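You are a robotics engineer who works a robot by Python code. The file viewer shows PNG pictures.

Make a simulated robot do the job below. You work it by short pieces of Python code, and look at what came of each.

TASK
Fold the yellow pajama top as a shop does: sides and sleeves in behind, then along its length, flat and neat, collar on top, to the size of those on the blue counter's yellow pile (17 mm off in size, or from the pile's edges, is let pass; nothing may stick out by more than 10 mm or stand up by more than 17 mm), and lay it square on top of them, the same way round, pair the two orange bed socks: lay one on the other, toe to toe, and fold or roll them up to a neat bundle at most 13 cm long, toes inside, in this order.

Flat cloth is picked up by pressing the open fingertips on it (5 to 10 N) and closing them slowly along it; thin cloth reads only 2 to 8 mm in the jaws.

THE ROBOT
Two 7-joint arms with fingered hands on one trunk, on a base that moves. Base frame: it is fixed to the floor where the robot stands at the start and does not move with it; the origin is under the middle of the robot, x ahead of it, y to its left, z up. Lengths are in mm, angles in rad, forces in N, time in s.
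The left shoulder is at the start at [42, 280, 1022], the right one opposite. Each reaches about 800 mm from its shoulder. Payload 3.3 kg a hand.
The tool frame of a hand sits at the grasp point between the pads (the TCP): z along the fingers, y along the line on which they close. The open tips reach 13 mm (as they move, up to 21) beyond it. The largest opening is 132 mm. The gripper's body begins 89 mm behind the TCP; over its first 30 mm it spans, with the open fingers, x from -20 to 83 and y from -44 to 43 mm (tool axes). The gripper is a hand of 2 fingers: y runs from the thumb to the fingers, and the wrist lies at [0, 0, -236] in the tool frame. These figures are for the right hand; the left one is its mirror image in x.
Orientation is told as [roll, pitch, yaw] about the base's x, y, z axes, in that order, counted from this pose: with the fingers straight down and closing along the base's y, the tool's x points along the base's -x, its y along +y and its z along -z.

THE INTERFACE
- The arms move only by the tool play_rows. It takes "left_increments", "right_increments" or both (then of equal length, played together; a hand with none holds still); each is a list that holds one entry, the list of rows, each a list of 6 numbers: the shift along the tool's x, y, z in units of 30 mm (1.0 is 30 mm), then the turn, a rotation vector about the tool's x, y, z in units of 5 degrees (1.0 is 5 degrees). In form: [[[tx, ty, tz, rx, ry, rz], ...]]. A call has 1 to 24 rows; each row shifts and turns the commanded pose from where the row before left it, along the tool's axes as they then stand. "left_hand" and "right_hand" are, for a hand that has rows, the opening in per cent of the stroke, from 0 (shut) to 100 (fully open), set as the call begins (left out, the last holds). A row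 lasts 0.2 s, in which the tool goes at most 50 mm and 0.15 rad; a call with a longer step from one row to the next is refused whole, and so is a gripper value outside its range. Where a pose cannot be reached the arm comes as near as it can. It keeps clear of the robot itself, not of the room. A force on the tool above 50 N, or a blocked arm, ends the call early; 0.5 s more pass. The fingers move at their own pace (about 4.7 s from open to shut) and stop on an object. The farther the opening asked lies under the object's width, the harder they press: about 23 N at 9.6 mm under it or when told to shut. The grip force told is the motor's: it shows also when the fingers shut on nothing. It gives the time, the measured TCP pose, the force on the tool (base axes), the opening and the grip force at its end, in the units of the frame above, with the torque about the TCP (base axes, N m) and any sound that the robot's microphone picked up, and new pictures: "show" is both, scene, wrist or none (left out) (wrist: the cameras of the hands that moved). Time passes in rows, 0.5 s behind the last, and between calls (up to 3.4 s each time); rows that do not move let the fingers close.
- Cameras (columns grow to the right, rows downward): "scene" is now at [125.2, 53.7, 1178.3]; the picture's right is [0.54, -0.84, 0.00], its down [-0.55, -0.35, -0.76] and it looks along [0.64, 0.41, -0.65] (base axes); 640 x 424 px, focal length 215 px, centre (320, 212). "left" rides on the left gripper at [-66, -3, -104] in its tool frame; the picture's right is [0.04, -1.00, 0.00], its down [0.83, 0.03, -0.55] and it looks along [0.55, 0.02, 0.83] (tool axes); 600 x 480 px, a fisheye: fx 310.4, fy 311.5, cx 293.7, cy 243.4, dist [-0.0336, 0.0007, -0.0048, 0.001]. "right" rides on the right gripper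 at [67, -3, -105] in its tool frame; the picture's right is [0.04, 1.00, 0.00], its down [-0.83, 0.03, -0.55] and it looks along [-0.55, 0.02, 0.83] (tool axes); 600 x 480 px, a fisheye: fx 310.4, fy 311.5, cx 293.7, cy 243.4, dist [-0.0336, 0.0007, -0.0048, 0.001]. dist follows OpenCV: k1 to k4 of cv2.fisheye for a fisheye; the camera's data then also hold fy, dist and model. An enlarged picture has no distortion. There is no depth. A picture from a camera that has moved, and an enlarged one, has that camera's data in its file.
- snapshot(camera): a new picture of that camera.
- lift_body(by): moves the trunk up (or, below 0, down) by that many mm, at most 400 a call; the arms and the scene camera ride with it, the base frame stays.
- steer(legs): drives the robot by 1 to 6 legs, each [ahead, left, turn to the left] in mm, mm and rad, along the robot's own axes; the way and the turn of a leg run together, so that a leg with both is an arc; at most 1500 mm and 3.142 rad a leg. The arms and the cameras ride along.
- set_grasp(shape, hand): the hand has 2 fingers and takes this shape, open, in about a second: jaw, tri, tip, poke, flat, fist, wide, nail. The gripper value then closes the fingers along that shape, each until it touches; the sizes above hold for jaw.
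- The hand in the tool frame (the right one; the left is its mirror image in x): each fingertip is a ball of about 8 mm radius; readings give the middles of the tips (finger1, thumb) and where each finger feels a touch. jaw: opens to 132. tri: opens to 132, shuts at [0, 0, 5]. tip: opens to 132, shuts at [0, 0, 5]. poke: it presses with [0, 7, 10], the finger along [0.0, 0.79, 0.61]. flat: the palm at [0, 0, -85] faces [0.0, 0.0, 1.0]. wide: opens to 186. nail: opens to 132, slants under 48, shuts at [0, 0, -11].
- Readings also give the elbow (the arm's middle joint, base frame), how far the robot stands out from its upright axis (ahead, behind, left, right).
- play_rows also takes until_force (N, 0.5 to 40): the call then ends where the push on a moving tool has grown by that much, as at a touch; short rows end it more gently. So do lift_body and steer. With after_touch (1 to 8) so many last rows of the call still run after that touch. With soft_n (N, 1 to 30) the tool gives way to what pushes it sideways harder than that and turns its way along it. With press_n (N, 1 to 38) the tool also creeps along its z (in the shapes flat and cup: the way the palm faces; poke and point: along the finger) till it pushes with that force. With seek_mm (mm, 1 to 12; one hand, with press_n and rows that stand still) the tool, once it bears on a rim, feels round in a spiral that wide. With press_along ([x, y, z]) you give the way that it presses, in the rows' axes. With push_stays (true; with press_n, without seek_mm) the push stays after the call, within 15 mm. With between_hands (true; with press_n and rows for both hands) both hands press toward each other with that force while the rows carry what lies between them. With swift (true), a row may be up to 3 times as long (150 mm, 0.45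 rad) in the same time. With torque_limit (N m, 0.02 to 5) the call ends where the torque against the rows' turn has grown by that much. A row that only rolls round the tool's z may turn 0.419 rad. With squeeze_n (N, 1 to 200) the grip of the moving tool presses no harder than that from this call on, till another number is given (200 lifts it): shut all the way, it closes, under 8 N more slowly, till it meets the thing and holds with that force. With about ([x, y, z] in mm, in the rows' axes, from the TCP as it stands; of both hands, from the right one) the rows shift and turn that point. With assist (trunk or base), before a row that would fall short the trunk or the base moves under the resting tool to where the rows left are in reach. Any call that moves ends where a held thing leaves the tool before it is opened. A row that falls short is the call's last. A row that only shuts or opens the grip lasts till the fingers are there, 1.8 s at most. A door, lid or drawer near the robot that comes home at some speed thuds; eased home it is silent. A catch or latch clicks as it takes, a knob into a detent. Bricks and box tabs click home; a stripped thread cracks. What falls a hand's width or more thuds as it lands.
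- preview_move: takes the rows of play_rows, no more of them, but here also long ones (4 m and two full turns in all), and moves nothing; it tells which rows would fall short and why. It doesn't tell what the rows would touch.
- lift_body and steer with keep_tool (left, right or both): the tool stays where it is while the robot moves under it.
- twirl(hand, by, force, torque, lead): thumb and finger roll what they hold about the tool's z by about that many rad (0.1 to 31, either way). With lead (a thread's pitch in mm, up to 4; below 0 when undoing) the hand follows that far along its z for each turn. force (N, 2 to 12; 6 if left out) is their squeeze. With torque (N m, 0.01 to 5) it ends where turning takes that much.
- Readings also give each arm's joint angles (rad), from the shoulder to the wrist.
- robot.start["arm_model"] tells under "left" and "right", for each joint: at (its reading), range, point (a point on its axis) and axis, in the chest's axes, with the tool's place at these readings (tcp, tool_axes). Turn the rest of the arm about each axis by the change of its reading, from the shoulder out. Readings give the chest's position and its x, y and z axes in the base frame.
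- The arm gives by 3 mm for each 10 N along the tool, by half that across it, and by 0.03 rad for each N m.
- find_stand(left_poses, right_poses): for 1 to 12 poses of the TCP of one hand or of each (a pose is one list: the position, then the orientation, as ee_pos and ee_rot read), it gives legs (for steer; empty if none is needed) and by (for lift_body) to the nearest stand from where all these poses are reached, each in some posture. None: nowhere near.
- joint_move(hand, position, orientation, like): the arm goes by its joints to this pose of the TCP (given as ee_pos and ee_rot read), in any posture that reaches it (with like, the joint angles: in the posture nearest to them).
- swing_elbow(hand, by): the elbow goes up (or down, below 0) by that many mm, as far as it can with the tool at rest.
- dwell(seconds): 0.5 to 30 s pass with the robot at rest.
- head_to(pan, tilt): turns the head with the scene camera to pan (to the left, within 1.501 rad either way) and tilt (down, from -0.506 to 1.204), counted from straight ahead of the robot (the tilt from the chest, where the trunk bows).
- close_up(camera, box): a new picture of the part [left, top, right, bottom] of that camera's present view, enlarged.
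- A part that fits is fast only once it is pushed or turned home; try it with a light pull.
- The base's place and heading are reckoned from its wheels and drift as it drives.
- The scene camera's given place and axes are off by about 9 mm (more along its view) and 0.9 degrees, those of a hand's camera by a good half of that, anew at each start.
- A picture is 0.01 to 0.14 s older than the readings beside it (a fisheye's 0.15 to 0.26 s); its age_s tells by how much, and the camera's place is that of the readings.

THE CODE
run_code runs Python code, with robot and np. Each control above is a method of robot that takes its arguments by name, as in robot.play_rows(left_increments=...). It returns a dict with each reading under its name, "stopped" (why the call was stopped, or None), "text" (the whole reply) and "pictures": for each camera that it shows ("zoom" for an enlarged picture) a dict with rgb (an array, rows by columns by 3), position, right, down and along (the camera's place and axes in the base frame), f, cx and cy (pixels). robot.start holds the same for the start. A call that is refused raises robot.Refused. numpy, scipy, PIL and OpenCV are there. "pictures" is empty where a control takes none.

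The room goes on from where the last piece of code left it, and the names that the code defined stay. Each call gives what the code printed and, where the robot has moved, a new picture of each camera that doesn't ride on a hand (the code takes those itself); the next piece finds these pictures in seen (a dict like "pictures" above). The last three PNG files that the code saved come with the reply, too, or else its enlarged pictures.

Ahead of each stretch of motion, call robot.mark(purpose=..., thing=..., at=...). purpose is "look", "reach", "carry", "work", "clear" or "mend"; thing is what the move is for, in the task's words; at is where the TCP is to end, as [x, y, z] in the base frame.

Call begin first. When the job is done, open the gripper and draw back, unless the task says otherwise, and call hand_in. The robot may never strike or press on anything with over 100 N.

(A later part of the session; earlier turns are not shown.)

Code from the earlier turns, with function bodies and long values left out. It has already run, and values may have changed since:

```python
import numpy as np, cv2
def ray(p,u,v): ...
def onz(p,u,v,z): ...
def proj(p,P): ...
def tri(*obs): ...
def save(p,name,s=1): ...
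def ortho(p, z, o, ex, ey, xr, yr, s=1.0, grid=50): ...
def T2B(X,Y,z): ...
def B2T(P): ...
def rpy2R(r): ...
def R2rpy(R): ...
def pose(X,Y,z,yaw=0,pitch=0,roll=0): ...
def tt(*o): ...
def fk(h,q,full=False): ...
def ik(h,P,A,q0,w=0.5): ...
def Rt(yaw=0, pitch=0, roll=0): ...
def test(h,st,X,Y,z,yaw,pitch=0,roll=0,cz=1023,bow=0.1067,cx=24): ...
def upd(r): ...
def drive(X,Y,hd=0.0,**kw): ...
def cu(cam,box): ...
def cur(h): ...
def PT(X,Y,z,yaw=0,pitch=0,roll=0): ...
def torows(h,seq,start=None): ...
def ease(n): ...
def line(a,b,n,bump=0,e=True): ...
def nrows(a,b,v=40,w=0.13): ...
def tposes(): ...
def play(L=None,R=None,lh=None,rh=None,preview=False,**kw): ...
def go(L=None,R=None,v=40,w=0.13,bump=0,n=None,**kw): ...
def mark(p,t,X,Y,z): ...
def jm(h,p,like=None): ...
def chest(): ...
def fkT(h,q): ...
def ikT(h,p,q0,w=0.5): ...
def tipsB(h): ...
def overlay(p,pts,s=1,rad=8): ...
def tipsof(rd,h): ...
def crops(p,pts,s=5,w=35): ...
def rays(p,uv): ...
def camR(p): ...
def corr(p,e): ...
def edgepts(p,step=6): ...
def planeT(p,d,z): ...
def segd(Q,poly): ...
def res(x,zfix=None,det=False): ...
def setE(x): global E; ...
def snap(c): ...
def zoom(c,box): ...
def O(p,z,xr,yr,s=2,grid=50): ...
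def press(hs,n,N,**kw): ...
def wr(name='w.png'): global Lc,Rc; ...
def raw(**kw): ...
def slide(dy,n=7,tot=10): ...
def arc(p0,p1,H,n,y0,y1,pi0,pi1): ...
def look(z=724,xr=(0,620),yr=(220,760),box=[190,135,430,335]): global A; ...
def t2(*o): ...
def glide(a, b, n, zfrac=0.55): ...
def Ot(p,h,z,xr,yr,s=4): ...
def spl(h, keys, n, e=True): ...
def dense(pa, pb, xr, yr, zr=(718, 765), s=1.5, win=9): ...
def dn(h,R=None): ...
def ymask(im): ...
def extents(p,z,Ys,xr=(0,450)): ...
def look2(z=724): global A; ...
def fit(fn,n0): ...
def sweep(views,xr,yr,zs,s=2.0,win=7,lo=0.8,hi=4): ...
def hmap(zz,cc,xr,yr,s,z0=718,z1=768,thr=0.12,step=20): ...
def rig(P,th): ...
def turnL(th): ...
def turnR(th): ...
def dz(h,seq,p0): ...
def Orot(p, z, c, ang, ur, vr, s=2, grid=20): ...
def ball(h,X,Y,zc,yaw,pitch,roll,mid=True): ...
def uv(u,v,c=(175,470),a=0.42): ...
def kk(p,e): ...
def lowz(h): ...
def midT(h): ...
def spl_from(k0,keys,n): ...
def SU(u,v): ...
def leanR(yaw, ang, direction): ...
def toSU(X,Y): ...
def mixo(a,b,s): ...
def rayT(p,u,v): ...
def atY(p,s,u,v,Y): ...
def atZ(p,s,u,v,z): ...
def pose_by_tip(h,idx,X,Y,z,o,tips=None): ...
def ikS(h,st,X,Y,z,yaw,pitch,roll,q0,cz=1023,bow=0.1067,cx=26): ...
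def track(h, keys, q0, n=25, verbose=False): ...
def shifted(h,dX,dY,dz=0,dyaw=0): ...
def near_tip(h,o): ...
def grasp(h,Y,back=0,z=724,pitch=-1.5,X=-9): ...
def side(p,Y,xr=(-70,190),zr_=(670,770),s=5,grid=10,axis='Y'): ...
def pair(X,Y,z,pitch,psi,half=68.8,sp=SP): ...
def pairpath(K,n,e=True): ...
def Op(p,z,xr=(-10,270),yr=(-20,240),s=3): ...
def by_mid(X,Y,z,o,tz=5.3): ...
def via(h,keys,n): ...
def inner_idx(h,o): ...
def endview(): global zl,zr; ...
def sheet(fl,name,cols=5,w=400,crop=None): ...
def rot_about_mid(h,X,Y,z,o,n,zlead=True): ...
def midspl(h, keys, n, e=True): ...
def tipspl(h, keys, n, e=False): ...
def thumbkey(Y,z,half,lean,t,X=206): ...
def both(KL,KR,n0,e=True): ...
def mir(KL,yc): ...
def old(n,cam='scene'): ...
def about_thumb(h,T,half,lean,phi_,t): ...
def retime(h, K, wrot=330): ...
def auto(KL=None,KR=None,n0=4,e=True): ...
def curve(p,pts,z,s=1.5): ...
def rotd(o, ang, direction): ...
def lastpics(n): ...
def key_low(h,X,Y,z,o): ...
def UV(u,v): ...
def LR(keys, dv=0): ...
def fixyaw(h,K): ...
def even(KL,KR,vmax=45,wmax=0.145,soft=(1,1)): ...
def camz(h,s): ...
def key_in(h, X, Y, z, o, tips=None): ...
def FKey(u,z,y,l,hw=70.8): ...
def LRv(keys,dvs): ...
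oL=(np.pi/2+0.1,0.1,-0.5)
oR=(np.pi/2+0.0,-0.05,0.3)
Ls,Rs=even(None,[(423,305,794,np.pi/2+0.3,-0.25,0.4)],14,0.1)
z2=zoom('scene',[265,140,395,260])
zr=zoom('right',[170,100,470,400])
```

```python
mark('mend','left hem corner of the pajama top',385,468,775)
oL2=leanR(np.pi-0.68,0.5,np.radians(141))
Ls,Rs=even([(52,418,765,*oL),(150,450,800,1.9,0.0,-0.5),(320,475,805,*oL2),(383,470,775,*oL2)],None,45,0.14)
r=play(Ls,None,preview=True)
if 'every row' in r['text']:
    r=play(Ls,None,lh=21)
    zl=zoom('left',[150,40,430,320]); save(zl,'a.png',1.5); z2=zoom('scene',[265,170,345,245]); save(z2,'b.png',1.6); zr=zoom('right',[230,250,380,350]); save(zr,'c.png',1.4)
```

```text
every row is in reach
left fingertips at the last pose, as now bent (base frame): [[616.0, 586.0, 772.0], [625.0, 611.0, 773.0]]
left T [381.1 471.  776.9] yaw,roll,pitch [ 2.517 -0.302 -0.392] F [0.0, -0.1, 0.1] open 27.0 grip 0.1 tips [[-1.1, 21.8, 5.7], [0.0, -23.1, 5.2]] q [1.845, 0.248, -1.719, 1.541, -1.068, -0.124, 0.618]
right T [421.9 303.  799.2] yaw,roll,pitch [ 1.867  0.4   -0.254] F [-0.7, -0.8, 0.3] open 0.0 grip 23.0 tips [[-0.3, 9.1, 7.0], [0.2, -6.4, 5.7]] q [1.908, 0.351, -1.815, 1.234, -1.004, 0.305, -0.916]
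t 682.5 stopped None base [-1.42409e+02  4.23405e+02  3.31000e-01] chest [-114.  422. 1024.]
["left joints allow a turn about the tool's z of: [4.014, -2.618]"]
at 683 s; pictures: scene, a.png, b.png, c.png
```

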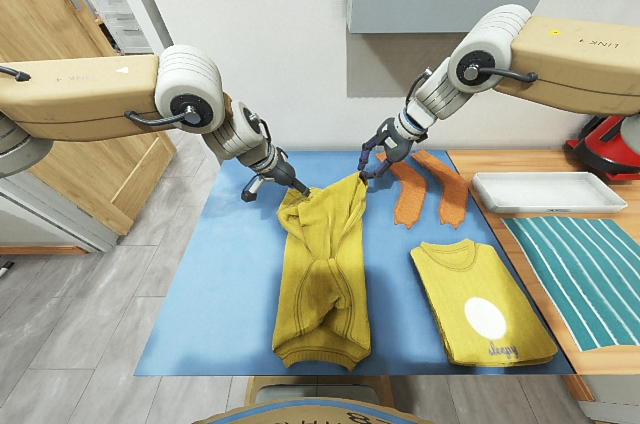

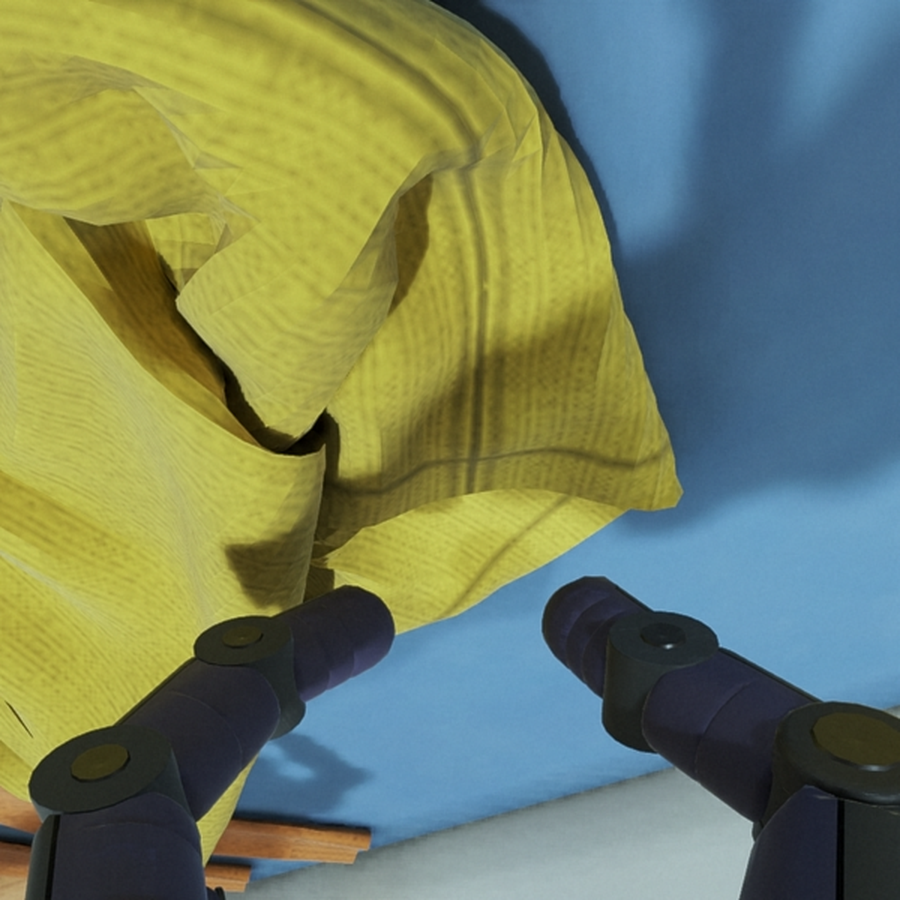

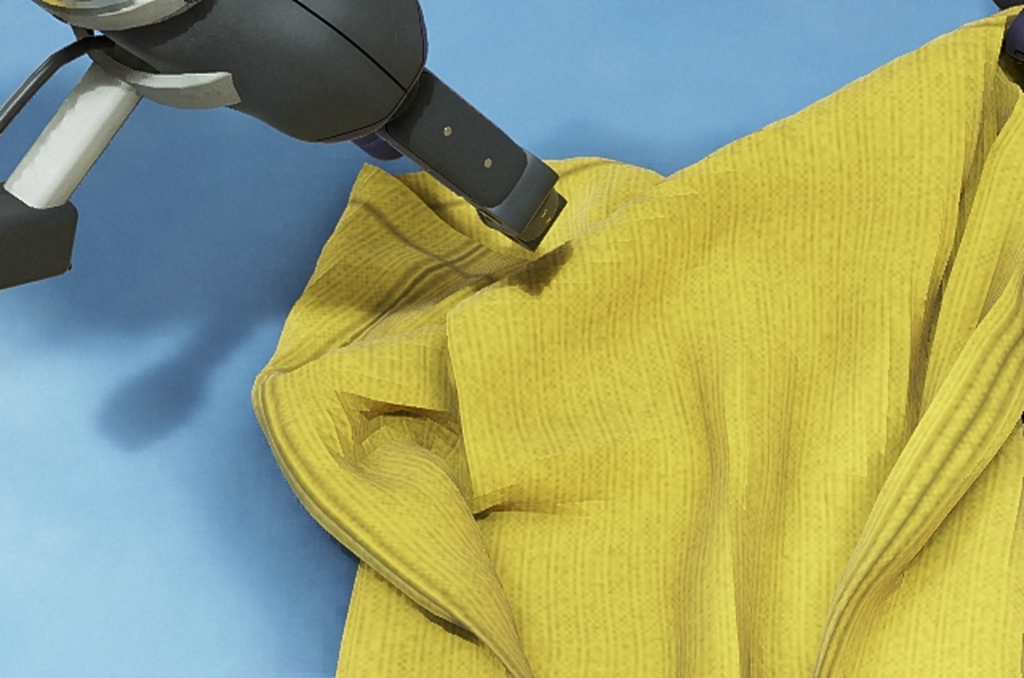

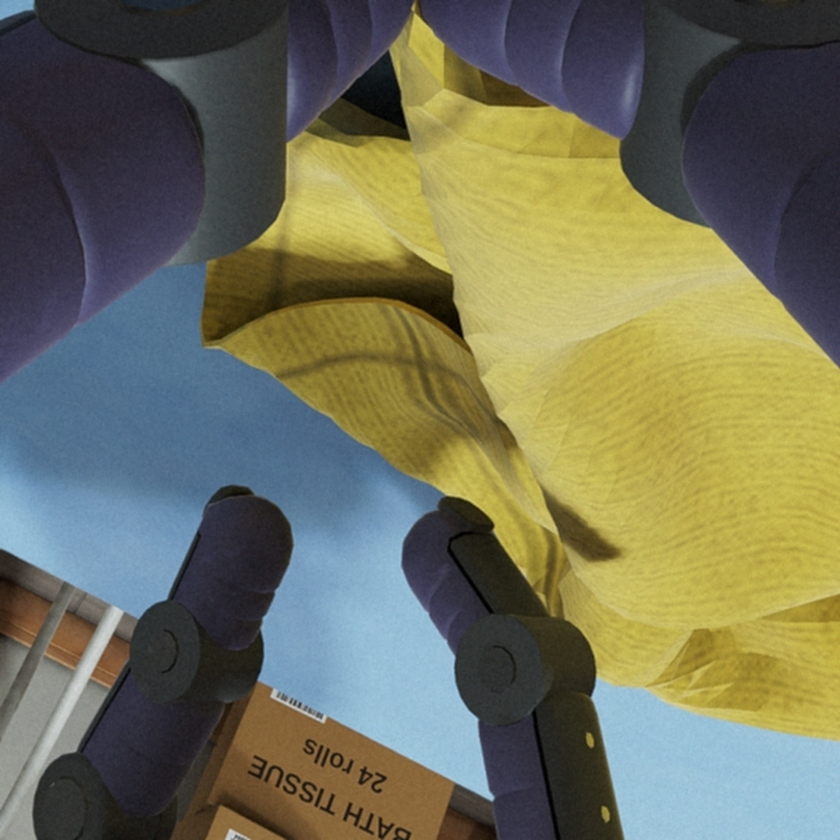

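```python
print('stitch',t2((zl,1.5,477,460),(zr,1.4,408,362)),t2((zl,1.5,477,460),(z2,1.6,440,262)))
print('edge',t2((zl,1.5,472,494),(zr,1.4,390,303)))
print('corner',t2((zl,1.5,682,500),(zr,1.4,203,346)))
print('roll corner',t2((zl,1.5,324,450),(z2,1.6,447,315)))
print([B2T(t).round(1) for t in tipsB('left')])
```

```text
stitch (array([385.1, 473.5, 732.5]), array([0.1, 0.1])) (array([383.7, 473.9, 732.3]), array([1.1, 1.1]))
edge (array([394.5, 463.6, 729.2]), array([0.5, 0.5]))
corner (array([420.5, 501.4, 736. ]), array([0.7, 0.7]))
roll corner (array([349.1, 468. , 750.3]), array([1.7, 1.7]))
[array([368.6, 453. , 771.4]), array([397.6, 487.3, 772.3])]
at 683 s; pictures: none, as the robot has not moved
```

```python
oL3=(np.pi/2,0.02,-0.45)
Ls,Rs=even([(390,477,762,*mixo(oL2,oL3,0.85)),(393,475,733.5,*oL3)],None,20,0.14)
r=play(Ls,None,preview=True)
if 'every row' in r['text']:
    r=play(Ls,None,lh=19)
    print([B2T(t).round(1) for t in tipsB('left')])
    zl=zoom('left',[190,110,400,320]); save(zl,'a.png',1.4); zr=zoom('right',[230,250,380,350]); save(zr,'c.png',1.4)
```

```text
every row is in reach
left fingertips at the last pose, as now bent (base frame): [[607.0, 599.0, 734.0], [649.0, 614.0, 733.0]]
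left T [392.6 477.4 738.2] yaw,roll,pitch [ 1.572 -0.454  0.012] F [0.3, 0.0, 0.5] open 24.9 grip 0.1 tips [[0.0, 19.4, 4.5], [0.4, -20.7, 4.9]] q [1.812, 0.086, -2.007, 0.909, -0.895, 0.642, -0.517]
right T [422. 303. 799.] yaw,roll,pitch [ 1.868  0.399 -0.252] F [-0.6, -0.3, 0.2] open 0.0 grip 23.5 tips [[-0.3, 9.1, 7.0], [0.2, -6.4, 5.7]] q [1.908, 0.351, -1.813, 1.234, -1.004, 0.305, -0.916]
t 685.5 stopped None base [-1.42409e+02  4.23405e+02  3.31000e-01] chest [-114.  422. 1024.]
["left joints allow a turn about the tool's z of: [2.967, -4.014]"]
[array([373.2, 475.4, 734.4]), array([413.3, 474.9, 733.7])]
at 685 s; pictures: scene, a.png, c.png
```

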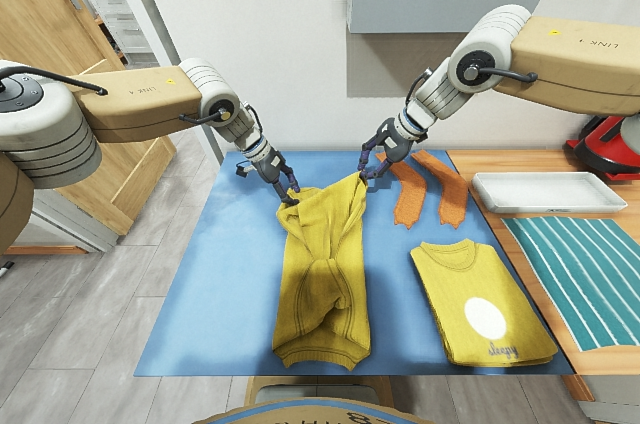

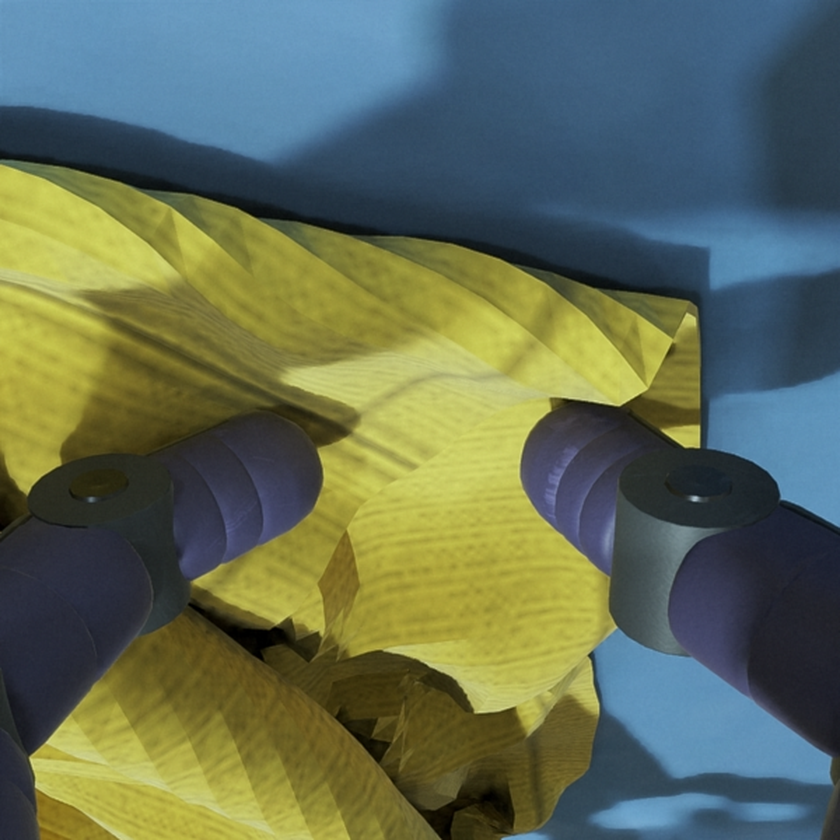

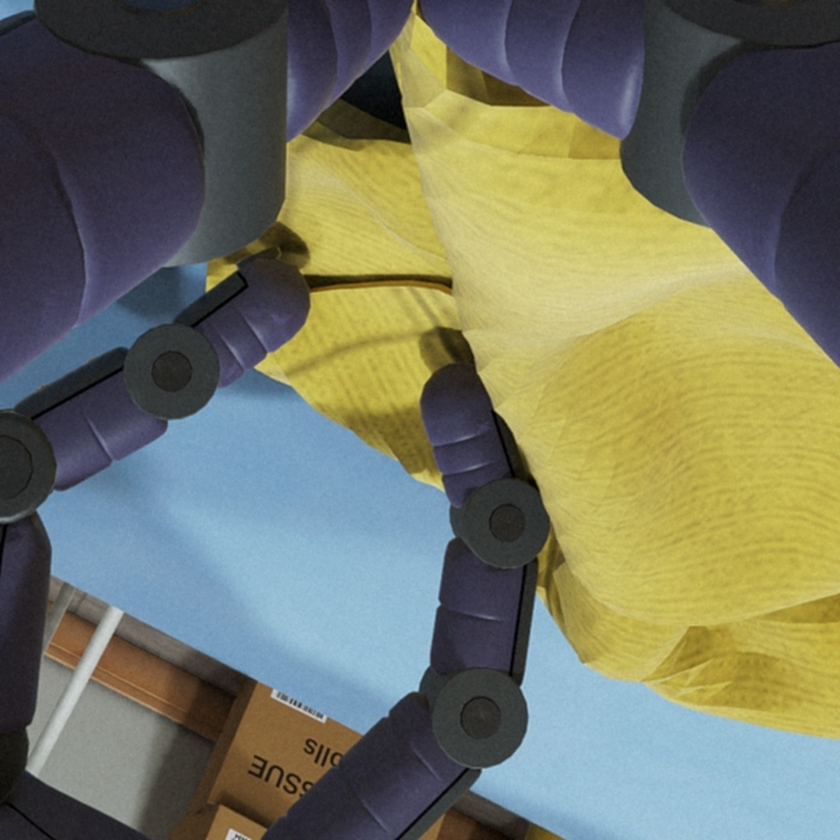

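```python
Ls=midspl('left',[(391,482,732.5,*oL3,2),(385,484,733,*oL3,5)],5,False); r=play(Ls+[Ls[-1]]*2,None,lh=0)
zl=zoom('left',[190,110,400,320]); save(zl,'c.png',1.2)
Ls,Rs=even([(388,490,760,np.pi/2,-0.02,-0.45)],None,12,0.1); r=play(Ls,None)
zl=zoom('left',[160,60,440,340]); save(zl,'a.png',1.4); z2=zoom('scene',[255,165,345,245]); save(z2,'b.png',1.6)
```

```text
left T [385.  486.7 738.2] yaw,roll,pitch [ 1.572 -0.445  0.022] F [0.1, -0.1, 0.1] open 0.0 grip 23.1 tips [[0.2, 7.0, 5.5], [0.0, -2.9, 5.1]] q [1.82, 0.129, -1.991, 0.977, -0.913, 0.614, -0.511]
right T [422. 303. 799.] yaw,roll,pitch [ 1.868  0.399 -0.252] F [-0.7, -0.7, 0.3] open 0.0 grip 23.1 tips [[-0.3, 9.1, 7.0], [0.2, -6.4, 5.7]] q [1.908, 0.351, -1.813, 1.234, -1.004, 0.305, -0.916]
t 687.3 stopped None base [-1.42409e+02  4.23405e+02  3.31000e-01] chest [-114.  422. 1024.]
["left joints allow a turn about the tool's z of: [2.967, -4.014]"]
left T [387.6 492.7 764.2] yaw,roll,pitch [ 1.573 -0.454 -0.018] F [0.0, -0.1, 0.3] open 0.0 grip 2.8 tips [[0.2, 7.0, 5.5], [0.0, -4.9, 4.7]] q [1.873, 0.187, -1.95, 1.066, -0.93, 0.574, -0.499]
right T [422.1 303.1 798.9] yaw,roll,pitch [ 1.868  0.399 -0.252] F [-0.7, -0.4, 0.2] open 0.0 grip 23.2 tips [[-0.3, 9.1, 7.0], [0.2, -6.4, 5.7]] q [1.908, 0.351, -1.815, 1.234, -1.004, 0.305, -0.916]
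t 688.6 stopped None base [-1.42409e+02  4.23405e+02  3.31000e-01] chest [-114.  422. 1024.]
["left joints allow a turn about the tool's z of: [2.967, -4.014]"]
at 689 s; pictures: scene, c.png, a.png, b.png
```

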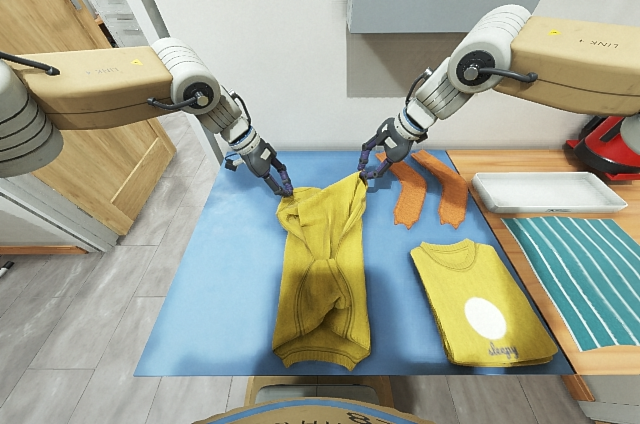

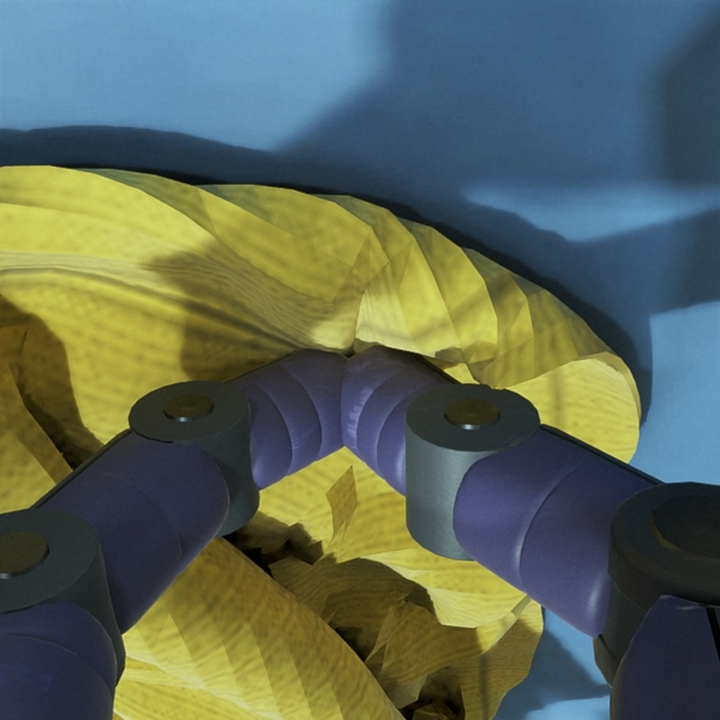

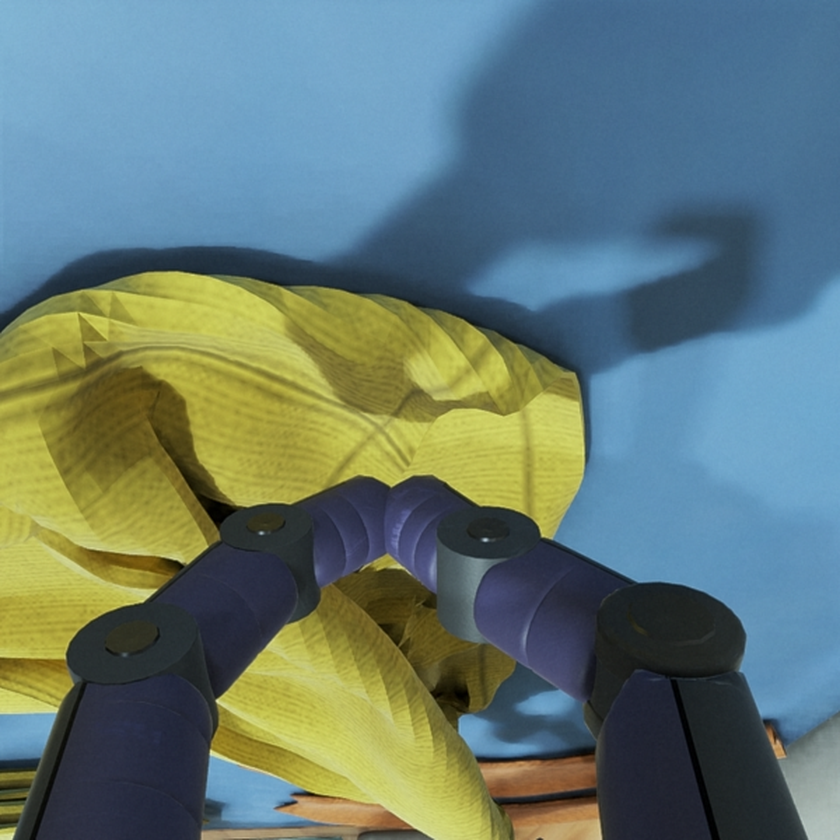

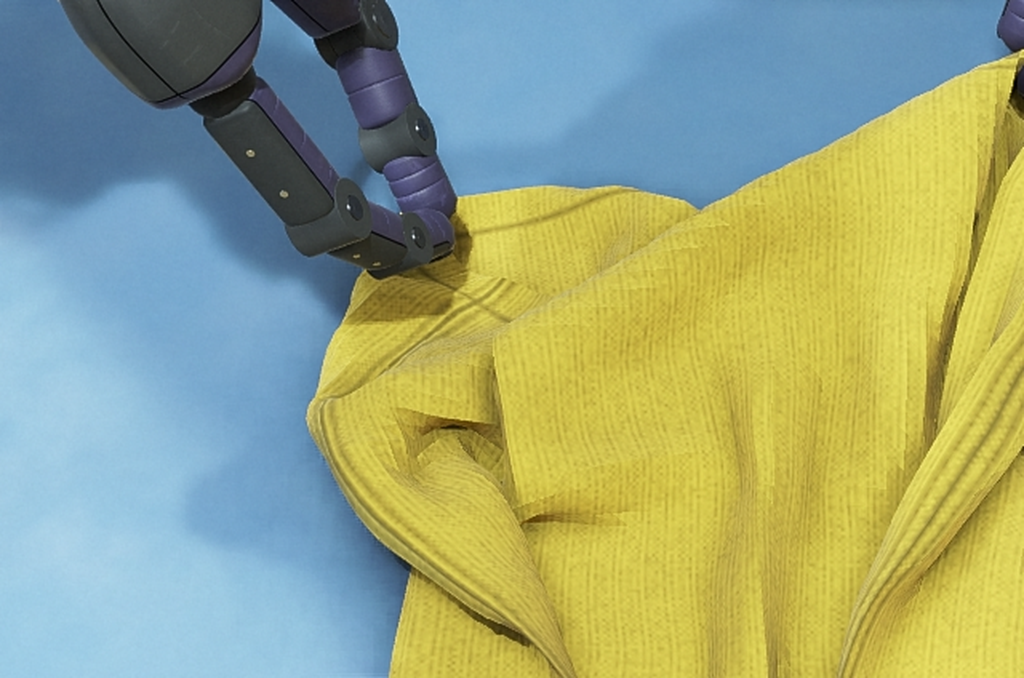

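```python
zr=zoom('right',[250,255,350,335]); save(zr,'c.png',1.5); zl=zoom('left',[250,130,380,260]); save(zl,'a.png',1.5)
```

```text
at 689 s; pictures: c.png, a.png
```

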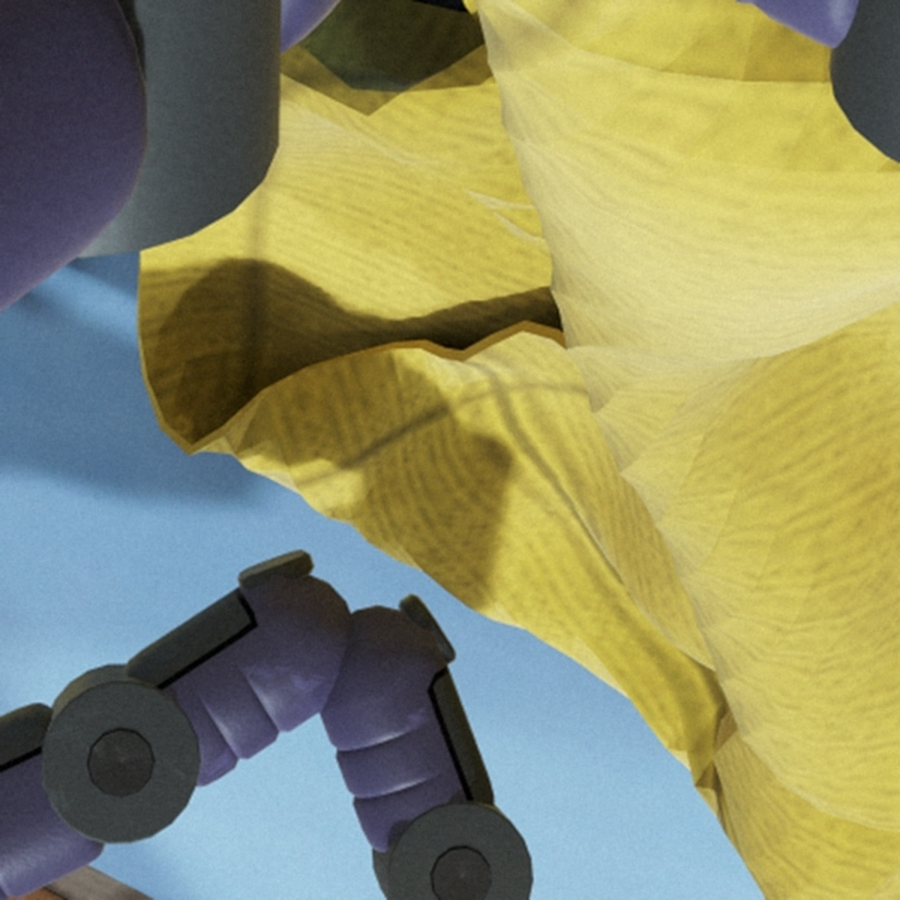

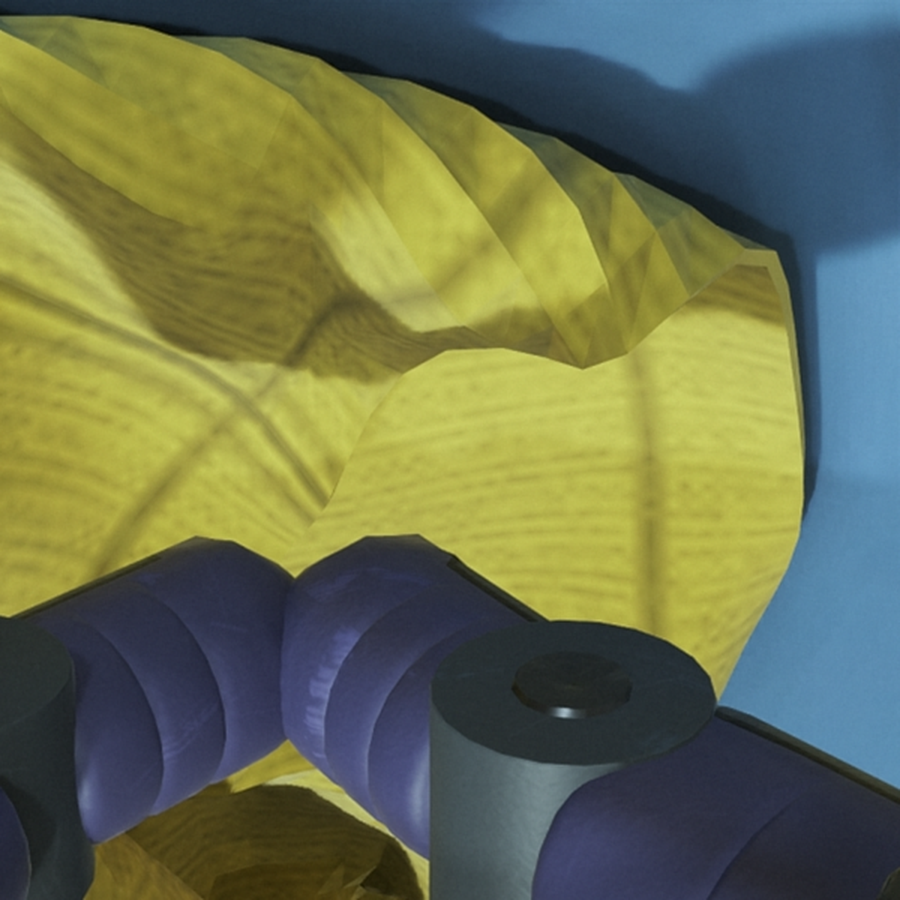

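```python
mark('mend','right hem corner of the pajama top',425,315,740)
oR=(np.pi/2+0.5,-0.3,0.45)
oL4=leanR(np.pi-0.55,0.42,np.radians(150))
Ls,Rs=even([(352,500,785,*oL4)],[(412,318,828,*oR)],14,0.14); r=play(Ls,Rs,lh=21)
z2=zoom('scene',[265,120,405,260]); save(z2,'b.png',1.8); zr=zoom('right',[170,60,470,360]); save(zr,'c.png',1.4); zl=zoom('left',[40,150,300,410]); save(zl,'a.png',1.4)
```

```text
left T [349.4 500.6 789.5] yaw,roll,pitch [ 2.622 -0.206 -0.368] F [0.2, 0.1, -0.3] open 27.9 grip 0.0 tips [[-0.1, 22.3, 5.3], [-0.8, -23.5, 5.2]] q [1.899, 0.279, -1.693, 1.695, -1.222, -0.127, 0.869]
right T [410.3 315.7 832.5] yaw,roll,pitch [ 2.074  0.451 -0.298] F [-0.7, -0.5, 0.1] open 0.0 grip 23.0 tips [[-0.3, 9.1, 7.0], [0.2, -6.4, 5.7]] q [1.963, 0.414, -1.792, 1.384, -0.962, 0.278, -1.042]
t 691.1 stopped None base [-1.42409e+02  4.23405e+02  3.31000e-01] chest [-114.  422. 1026.]
["left joints allow a turn about the tool's z of: [4.189, -2.094]", "right joints allow a turn about the tool's z of: [4.363, -2.269]"]
at 691 s; pictures: scene, b.png, c.png, a.png
```

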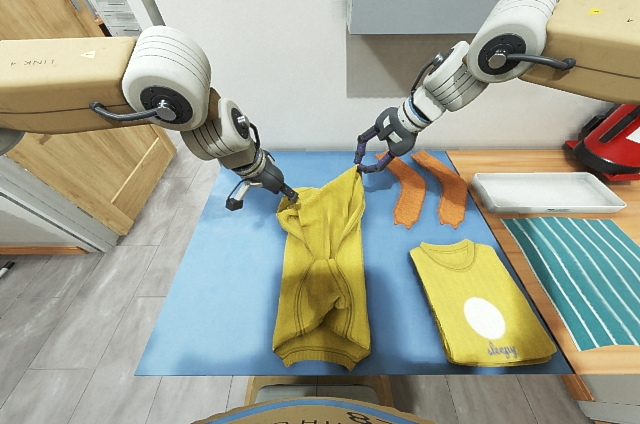

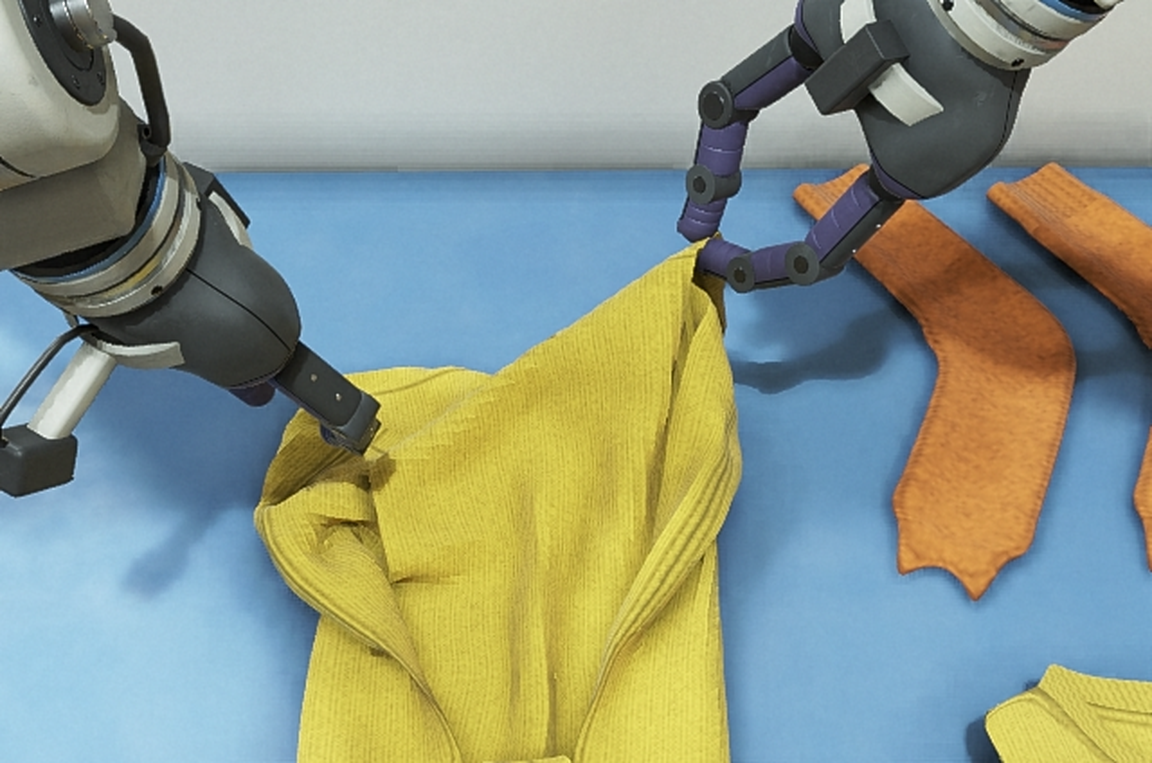

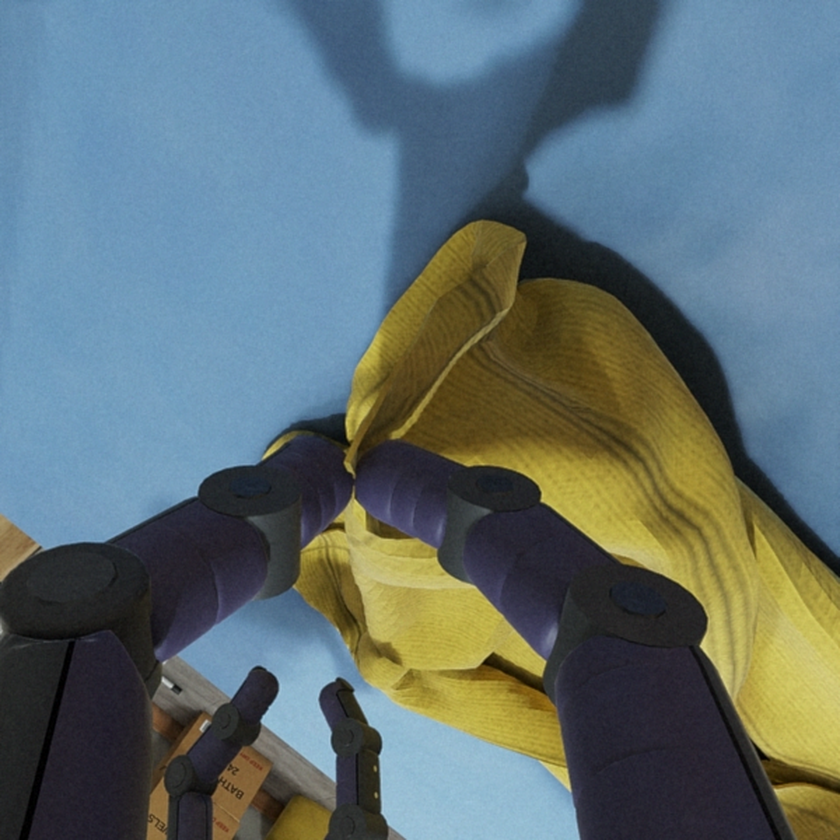

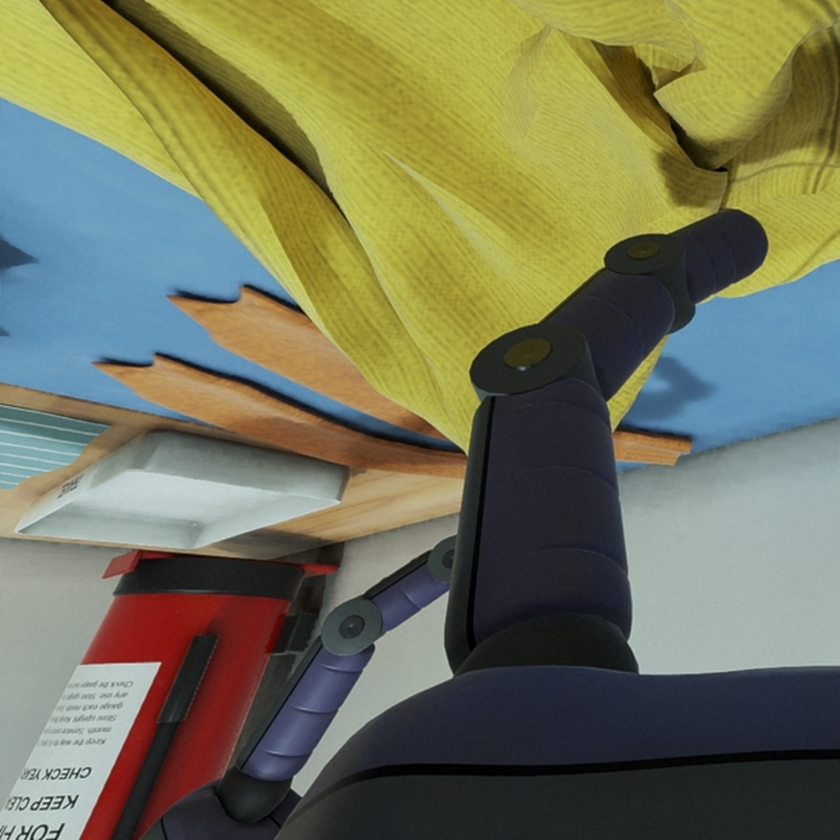

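```python
oR2=(np.pi/2+0.45,-0.25,0.45)
Ls,Rs=even(None,[(420,300,792,*oR2),(428,308,760,*oR2),(433,320,738,*oR2)],20,0.12); r=play(None,Rs)
r=play(None,[cur('right')]*3,rh=14)
Ls,Rs=even(None,[(437,318,758,*oR2),(432,310,795,*oR2)],25,0.12); r=play(None,Rs)
z2=zoom('scene',[265,150,395,260]); save(z2,'b.png',1.8); zr=zoom('right',[150,40,470,360]); save(zr,'c.png',1.4)
```

```text
left T [349.6 500.9 790. ] yaw,roll,pitch [ 2.622 -0.206 -0.368] F [0.1, 0.3, -0.3] open 27.9 grip 0.1 tips [[-0.1, 22.3, 5.3], [-0.8, -23.5, 5.2]] q [1.901, 0.281, -1.693, 1.696, -1.223, -0.126, 0.869]
right T [432.5 317.5 742.2] yaw,roll,pitch [ 2.024  0.453 -0.254] F [-0.4, -0.4, 0.6] open 0.0 grip 22.8 tips [[-0.3, 9.1, 7.0], [0.2, -6.4, 5.7]] q [1.77, 0.312, -1.861, 1.138, -0.848, 0.295, -1.129]
t 692.9 stopped None base [-1.42409e+02  4.23405e+02  3.31000e-01] chest [-114.  422. 1026.]
["right joints allow a turn about the tool's z of: [4.712, -2.269]"]
left T [349.6 501.  790. ] yaw,roll,pitch [ 2.624 -0.205 -0.368] F [-0.1, 0.4, -0.1] open 27.9 grip 0.1 tips [[-0.1, 22.3, 5.3], [-0.8, -23.5, 5.2]] q [1.901, 0.281, -1.693, 1.696, -1.223, -0.126, 0.869]
right T [431.9 317.6 742.9] yaw,roll,pitch [ 2.024  0.453 -0.255] F [-0.4, -0.6, 0.4] open 19.2 grip 0.0 tips [[0.9, 17.3, 5.1], [-0.3, -17.8, 4.7]] q [1.772, 0.316, -1.859, 1.145, -0.85, 0.291, -1.126]
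t 694.3 stopped None base [-1.42409e+02  4.23405e+02  3.31000e-01] chest [-114.  422. 1026.]
["right joints allow a turn about the tool's z of: [4.712, -2.269]"]
left T [349.6 501.  789.9] yaw,roll,pitch [ 2.624 -0.205 -0.368] F [0.3, 0.4, -0.2] open 27.9 grip 0.1 tips [[-0.1, 22.3, 5.3], [-0.8, -23.5, 5.2]] q [1.901, 0.281, -1.693, 1.696, -1.223, -0.126, 0.869]
right T [431.2 307.7 799.6] yaw,roll,pitch [ 2.018  0.444 -0.249] F [-0.6, -0.7, 0.5] open 19.2 grip 0.1 tips [[0.9, 17.3, 5.1], [-0.3, -17.8, 4.7]] q [1.89, 0.335, -1.833, 1.162, -0.955, 0.363, -1.101]
t 695.7 stopped None base [-1.42409e+02  4.23405e+02  3.31000e-01] chest [-114.  422. 1026.]
["right joints allow a turn about the tool's z of: [4.538, -2.443]"]
at 696 s; pictures: scene, b.png, c.png
```

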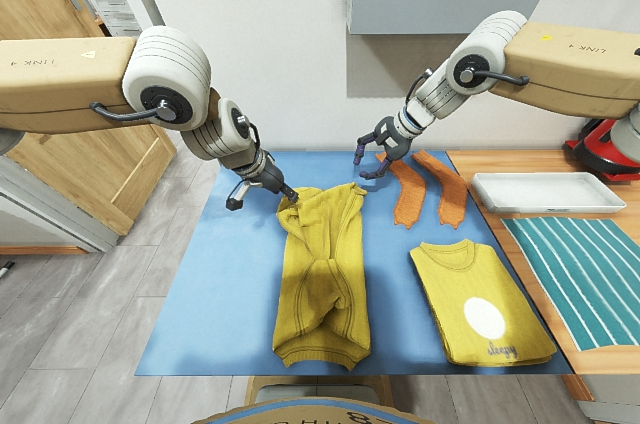

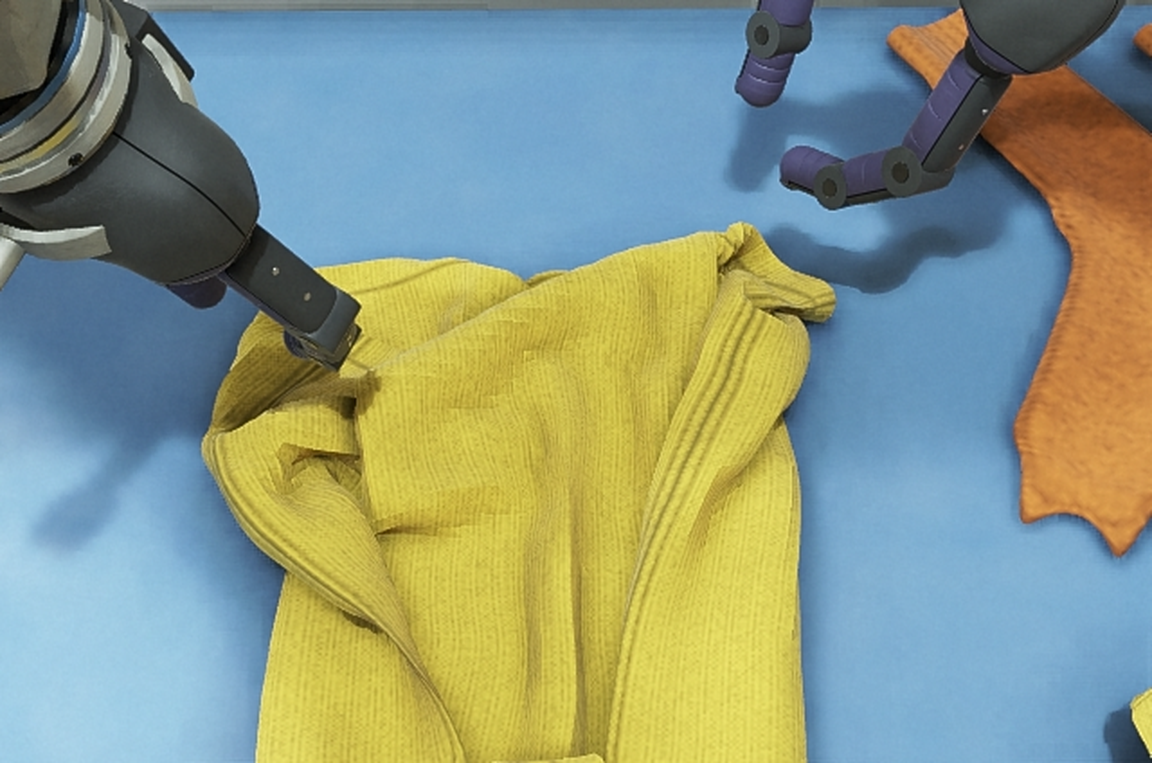

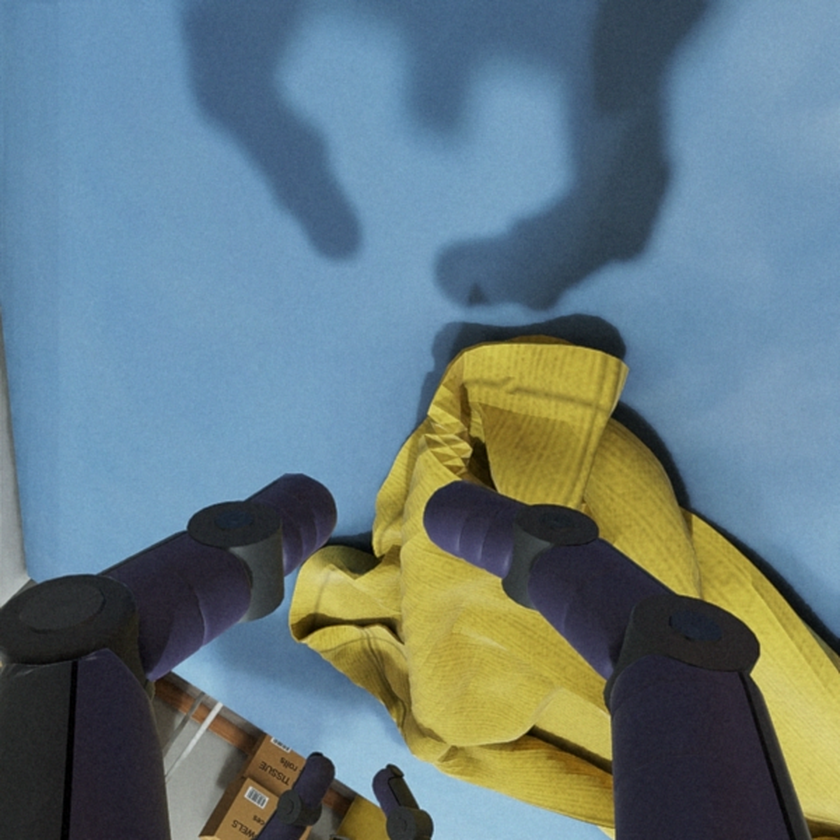

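```python
zl=zoom('left',[170,60,420,310]); save(zl,'a.png',1.5); save(Ot(zl,'left',738,(300,430),(430,560),6),'o.png'); z3=zoom('scene',[265,185,325,240]); save(z3,'b.png',1.5)
```

```text
at 696 s; pictures: a.png, o.png, b.png
```

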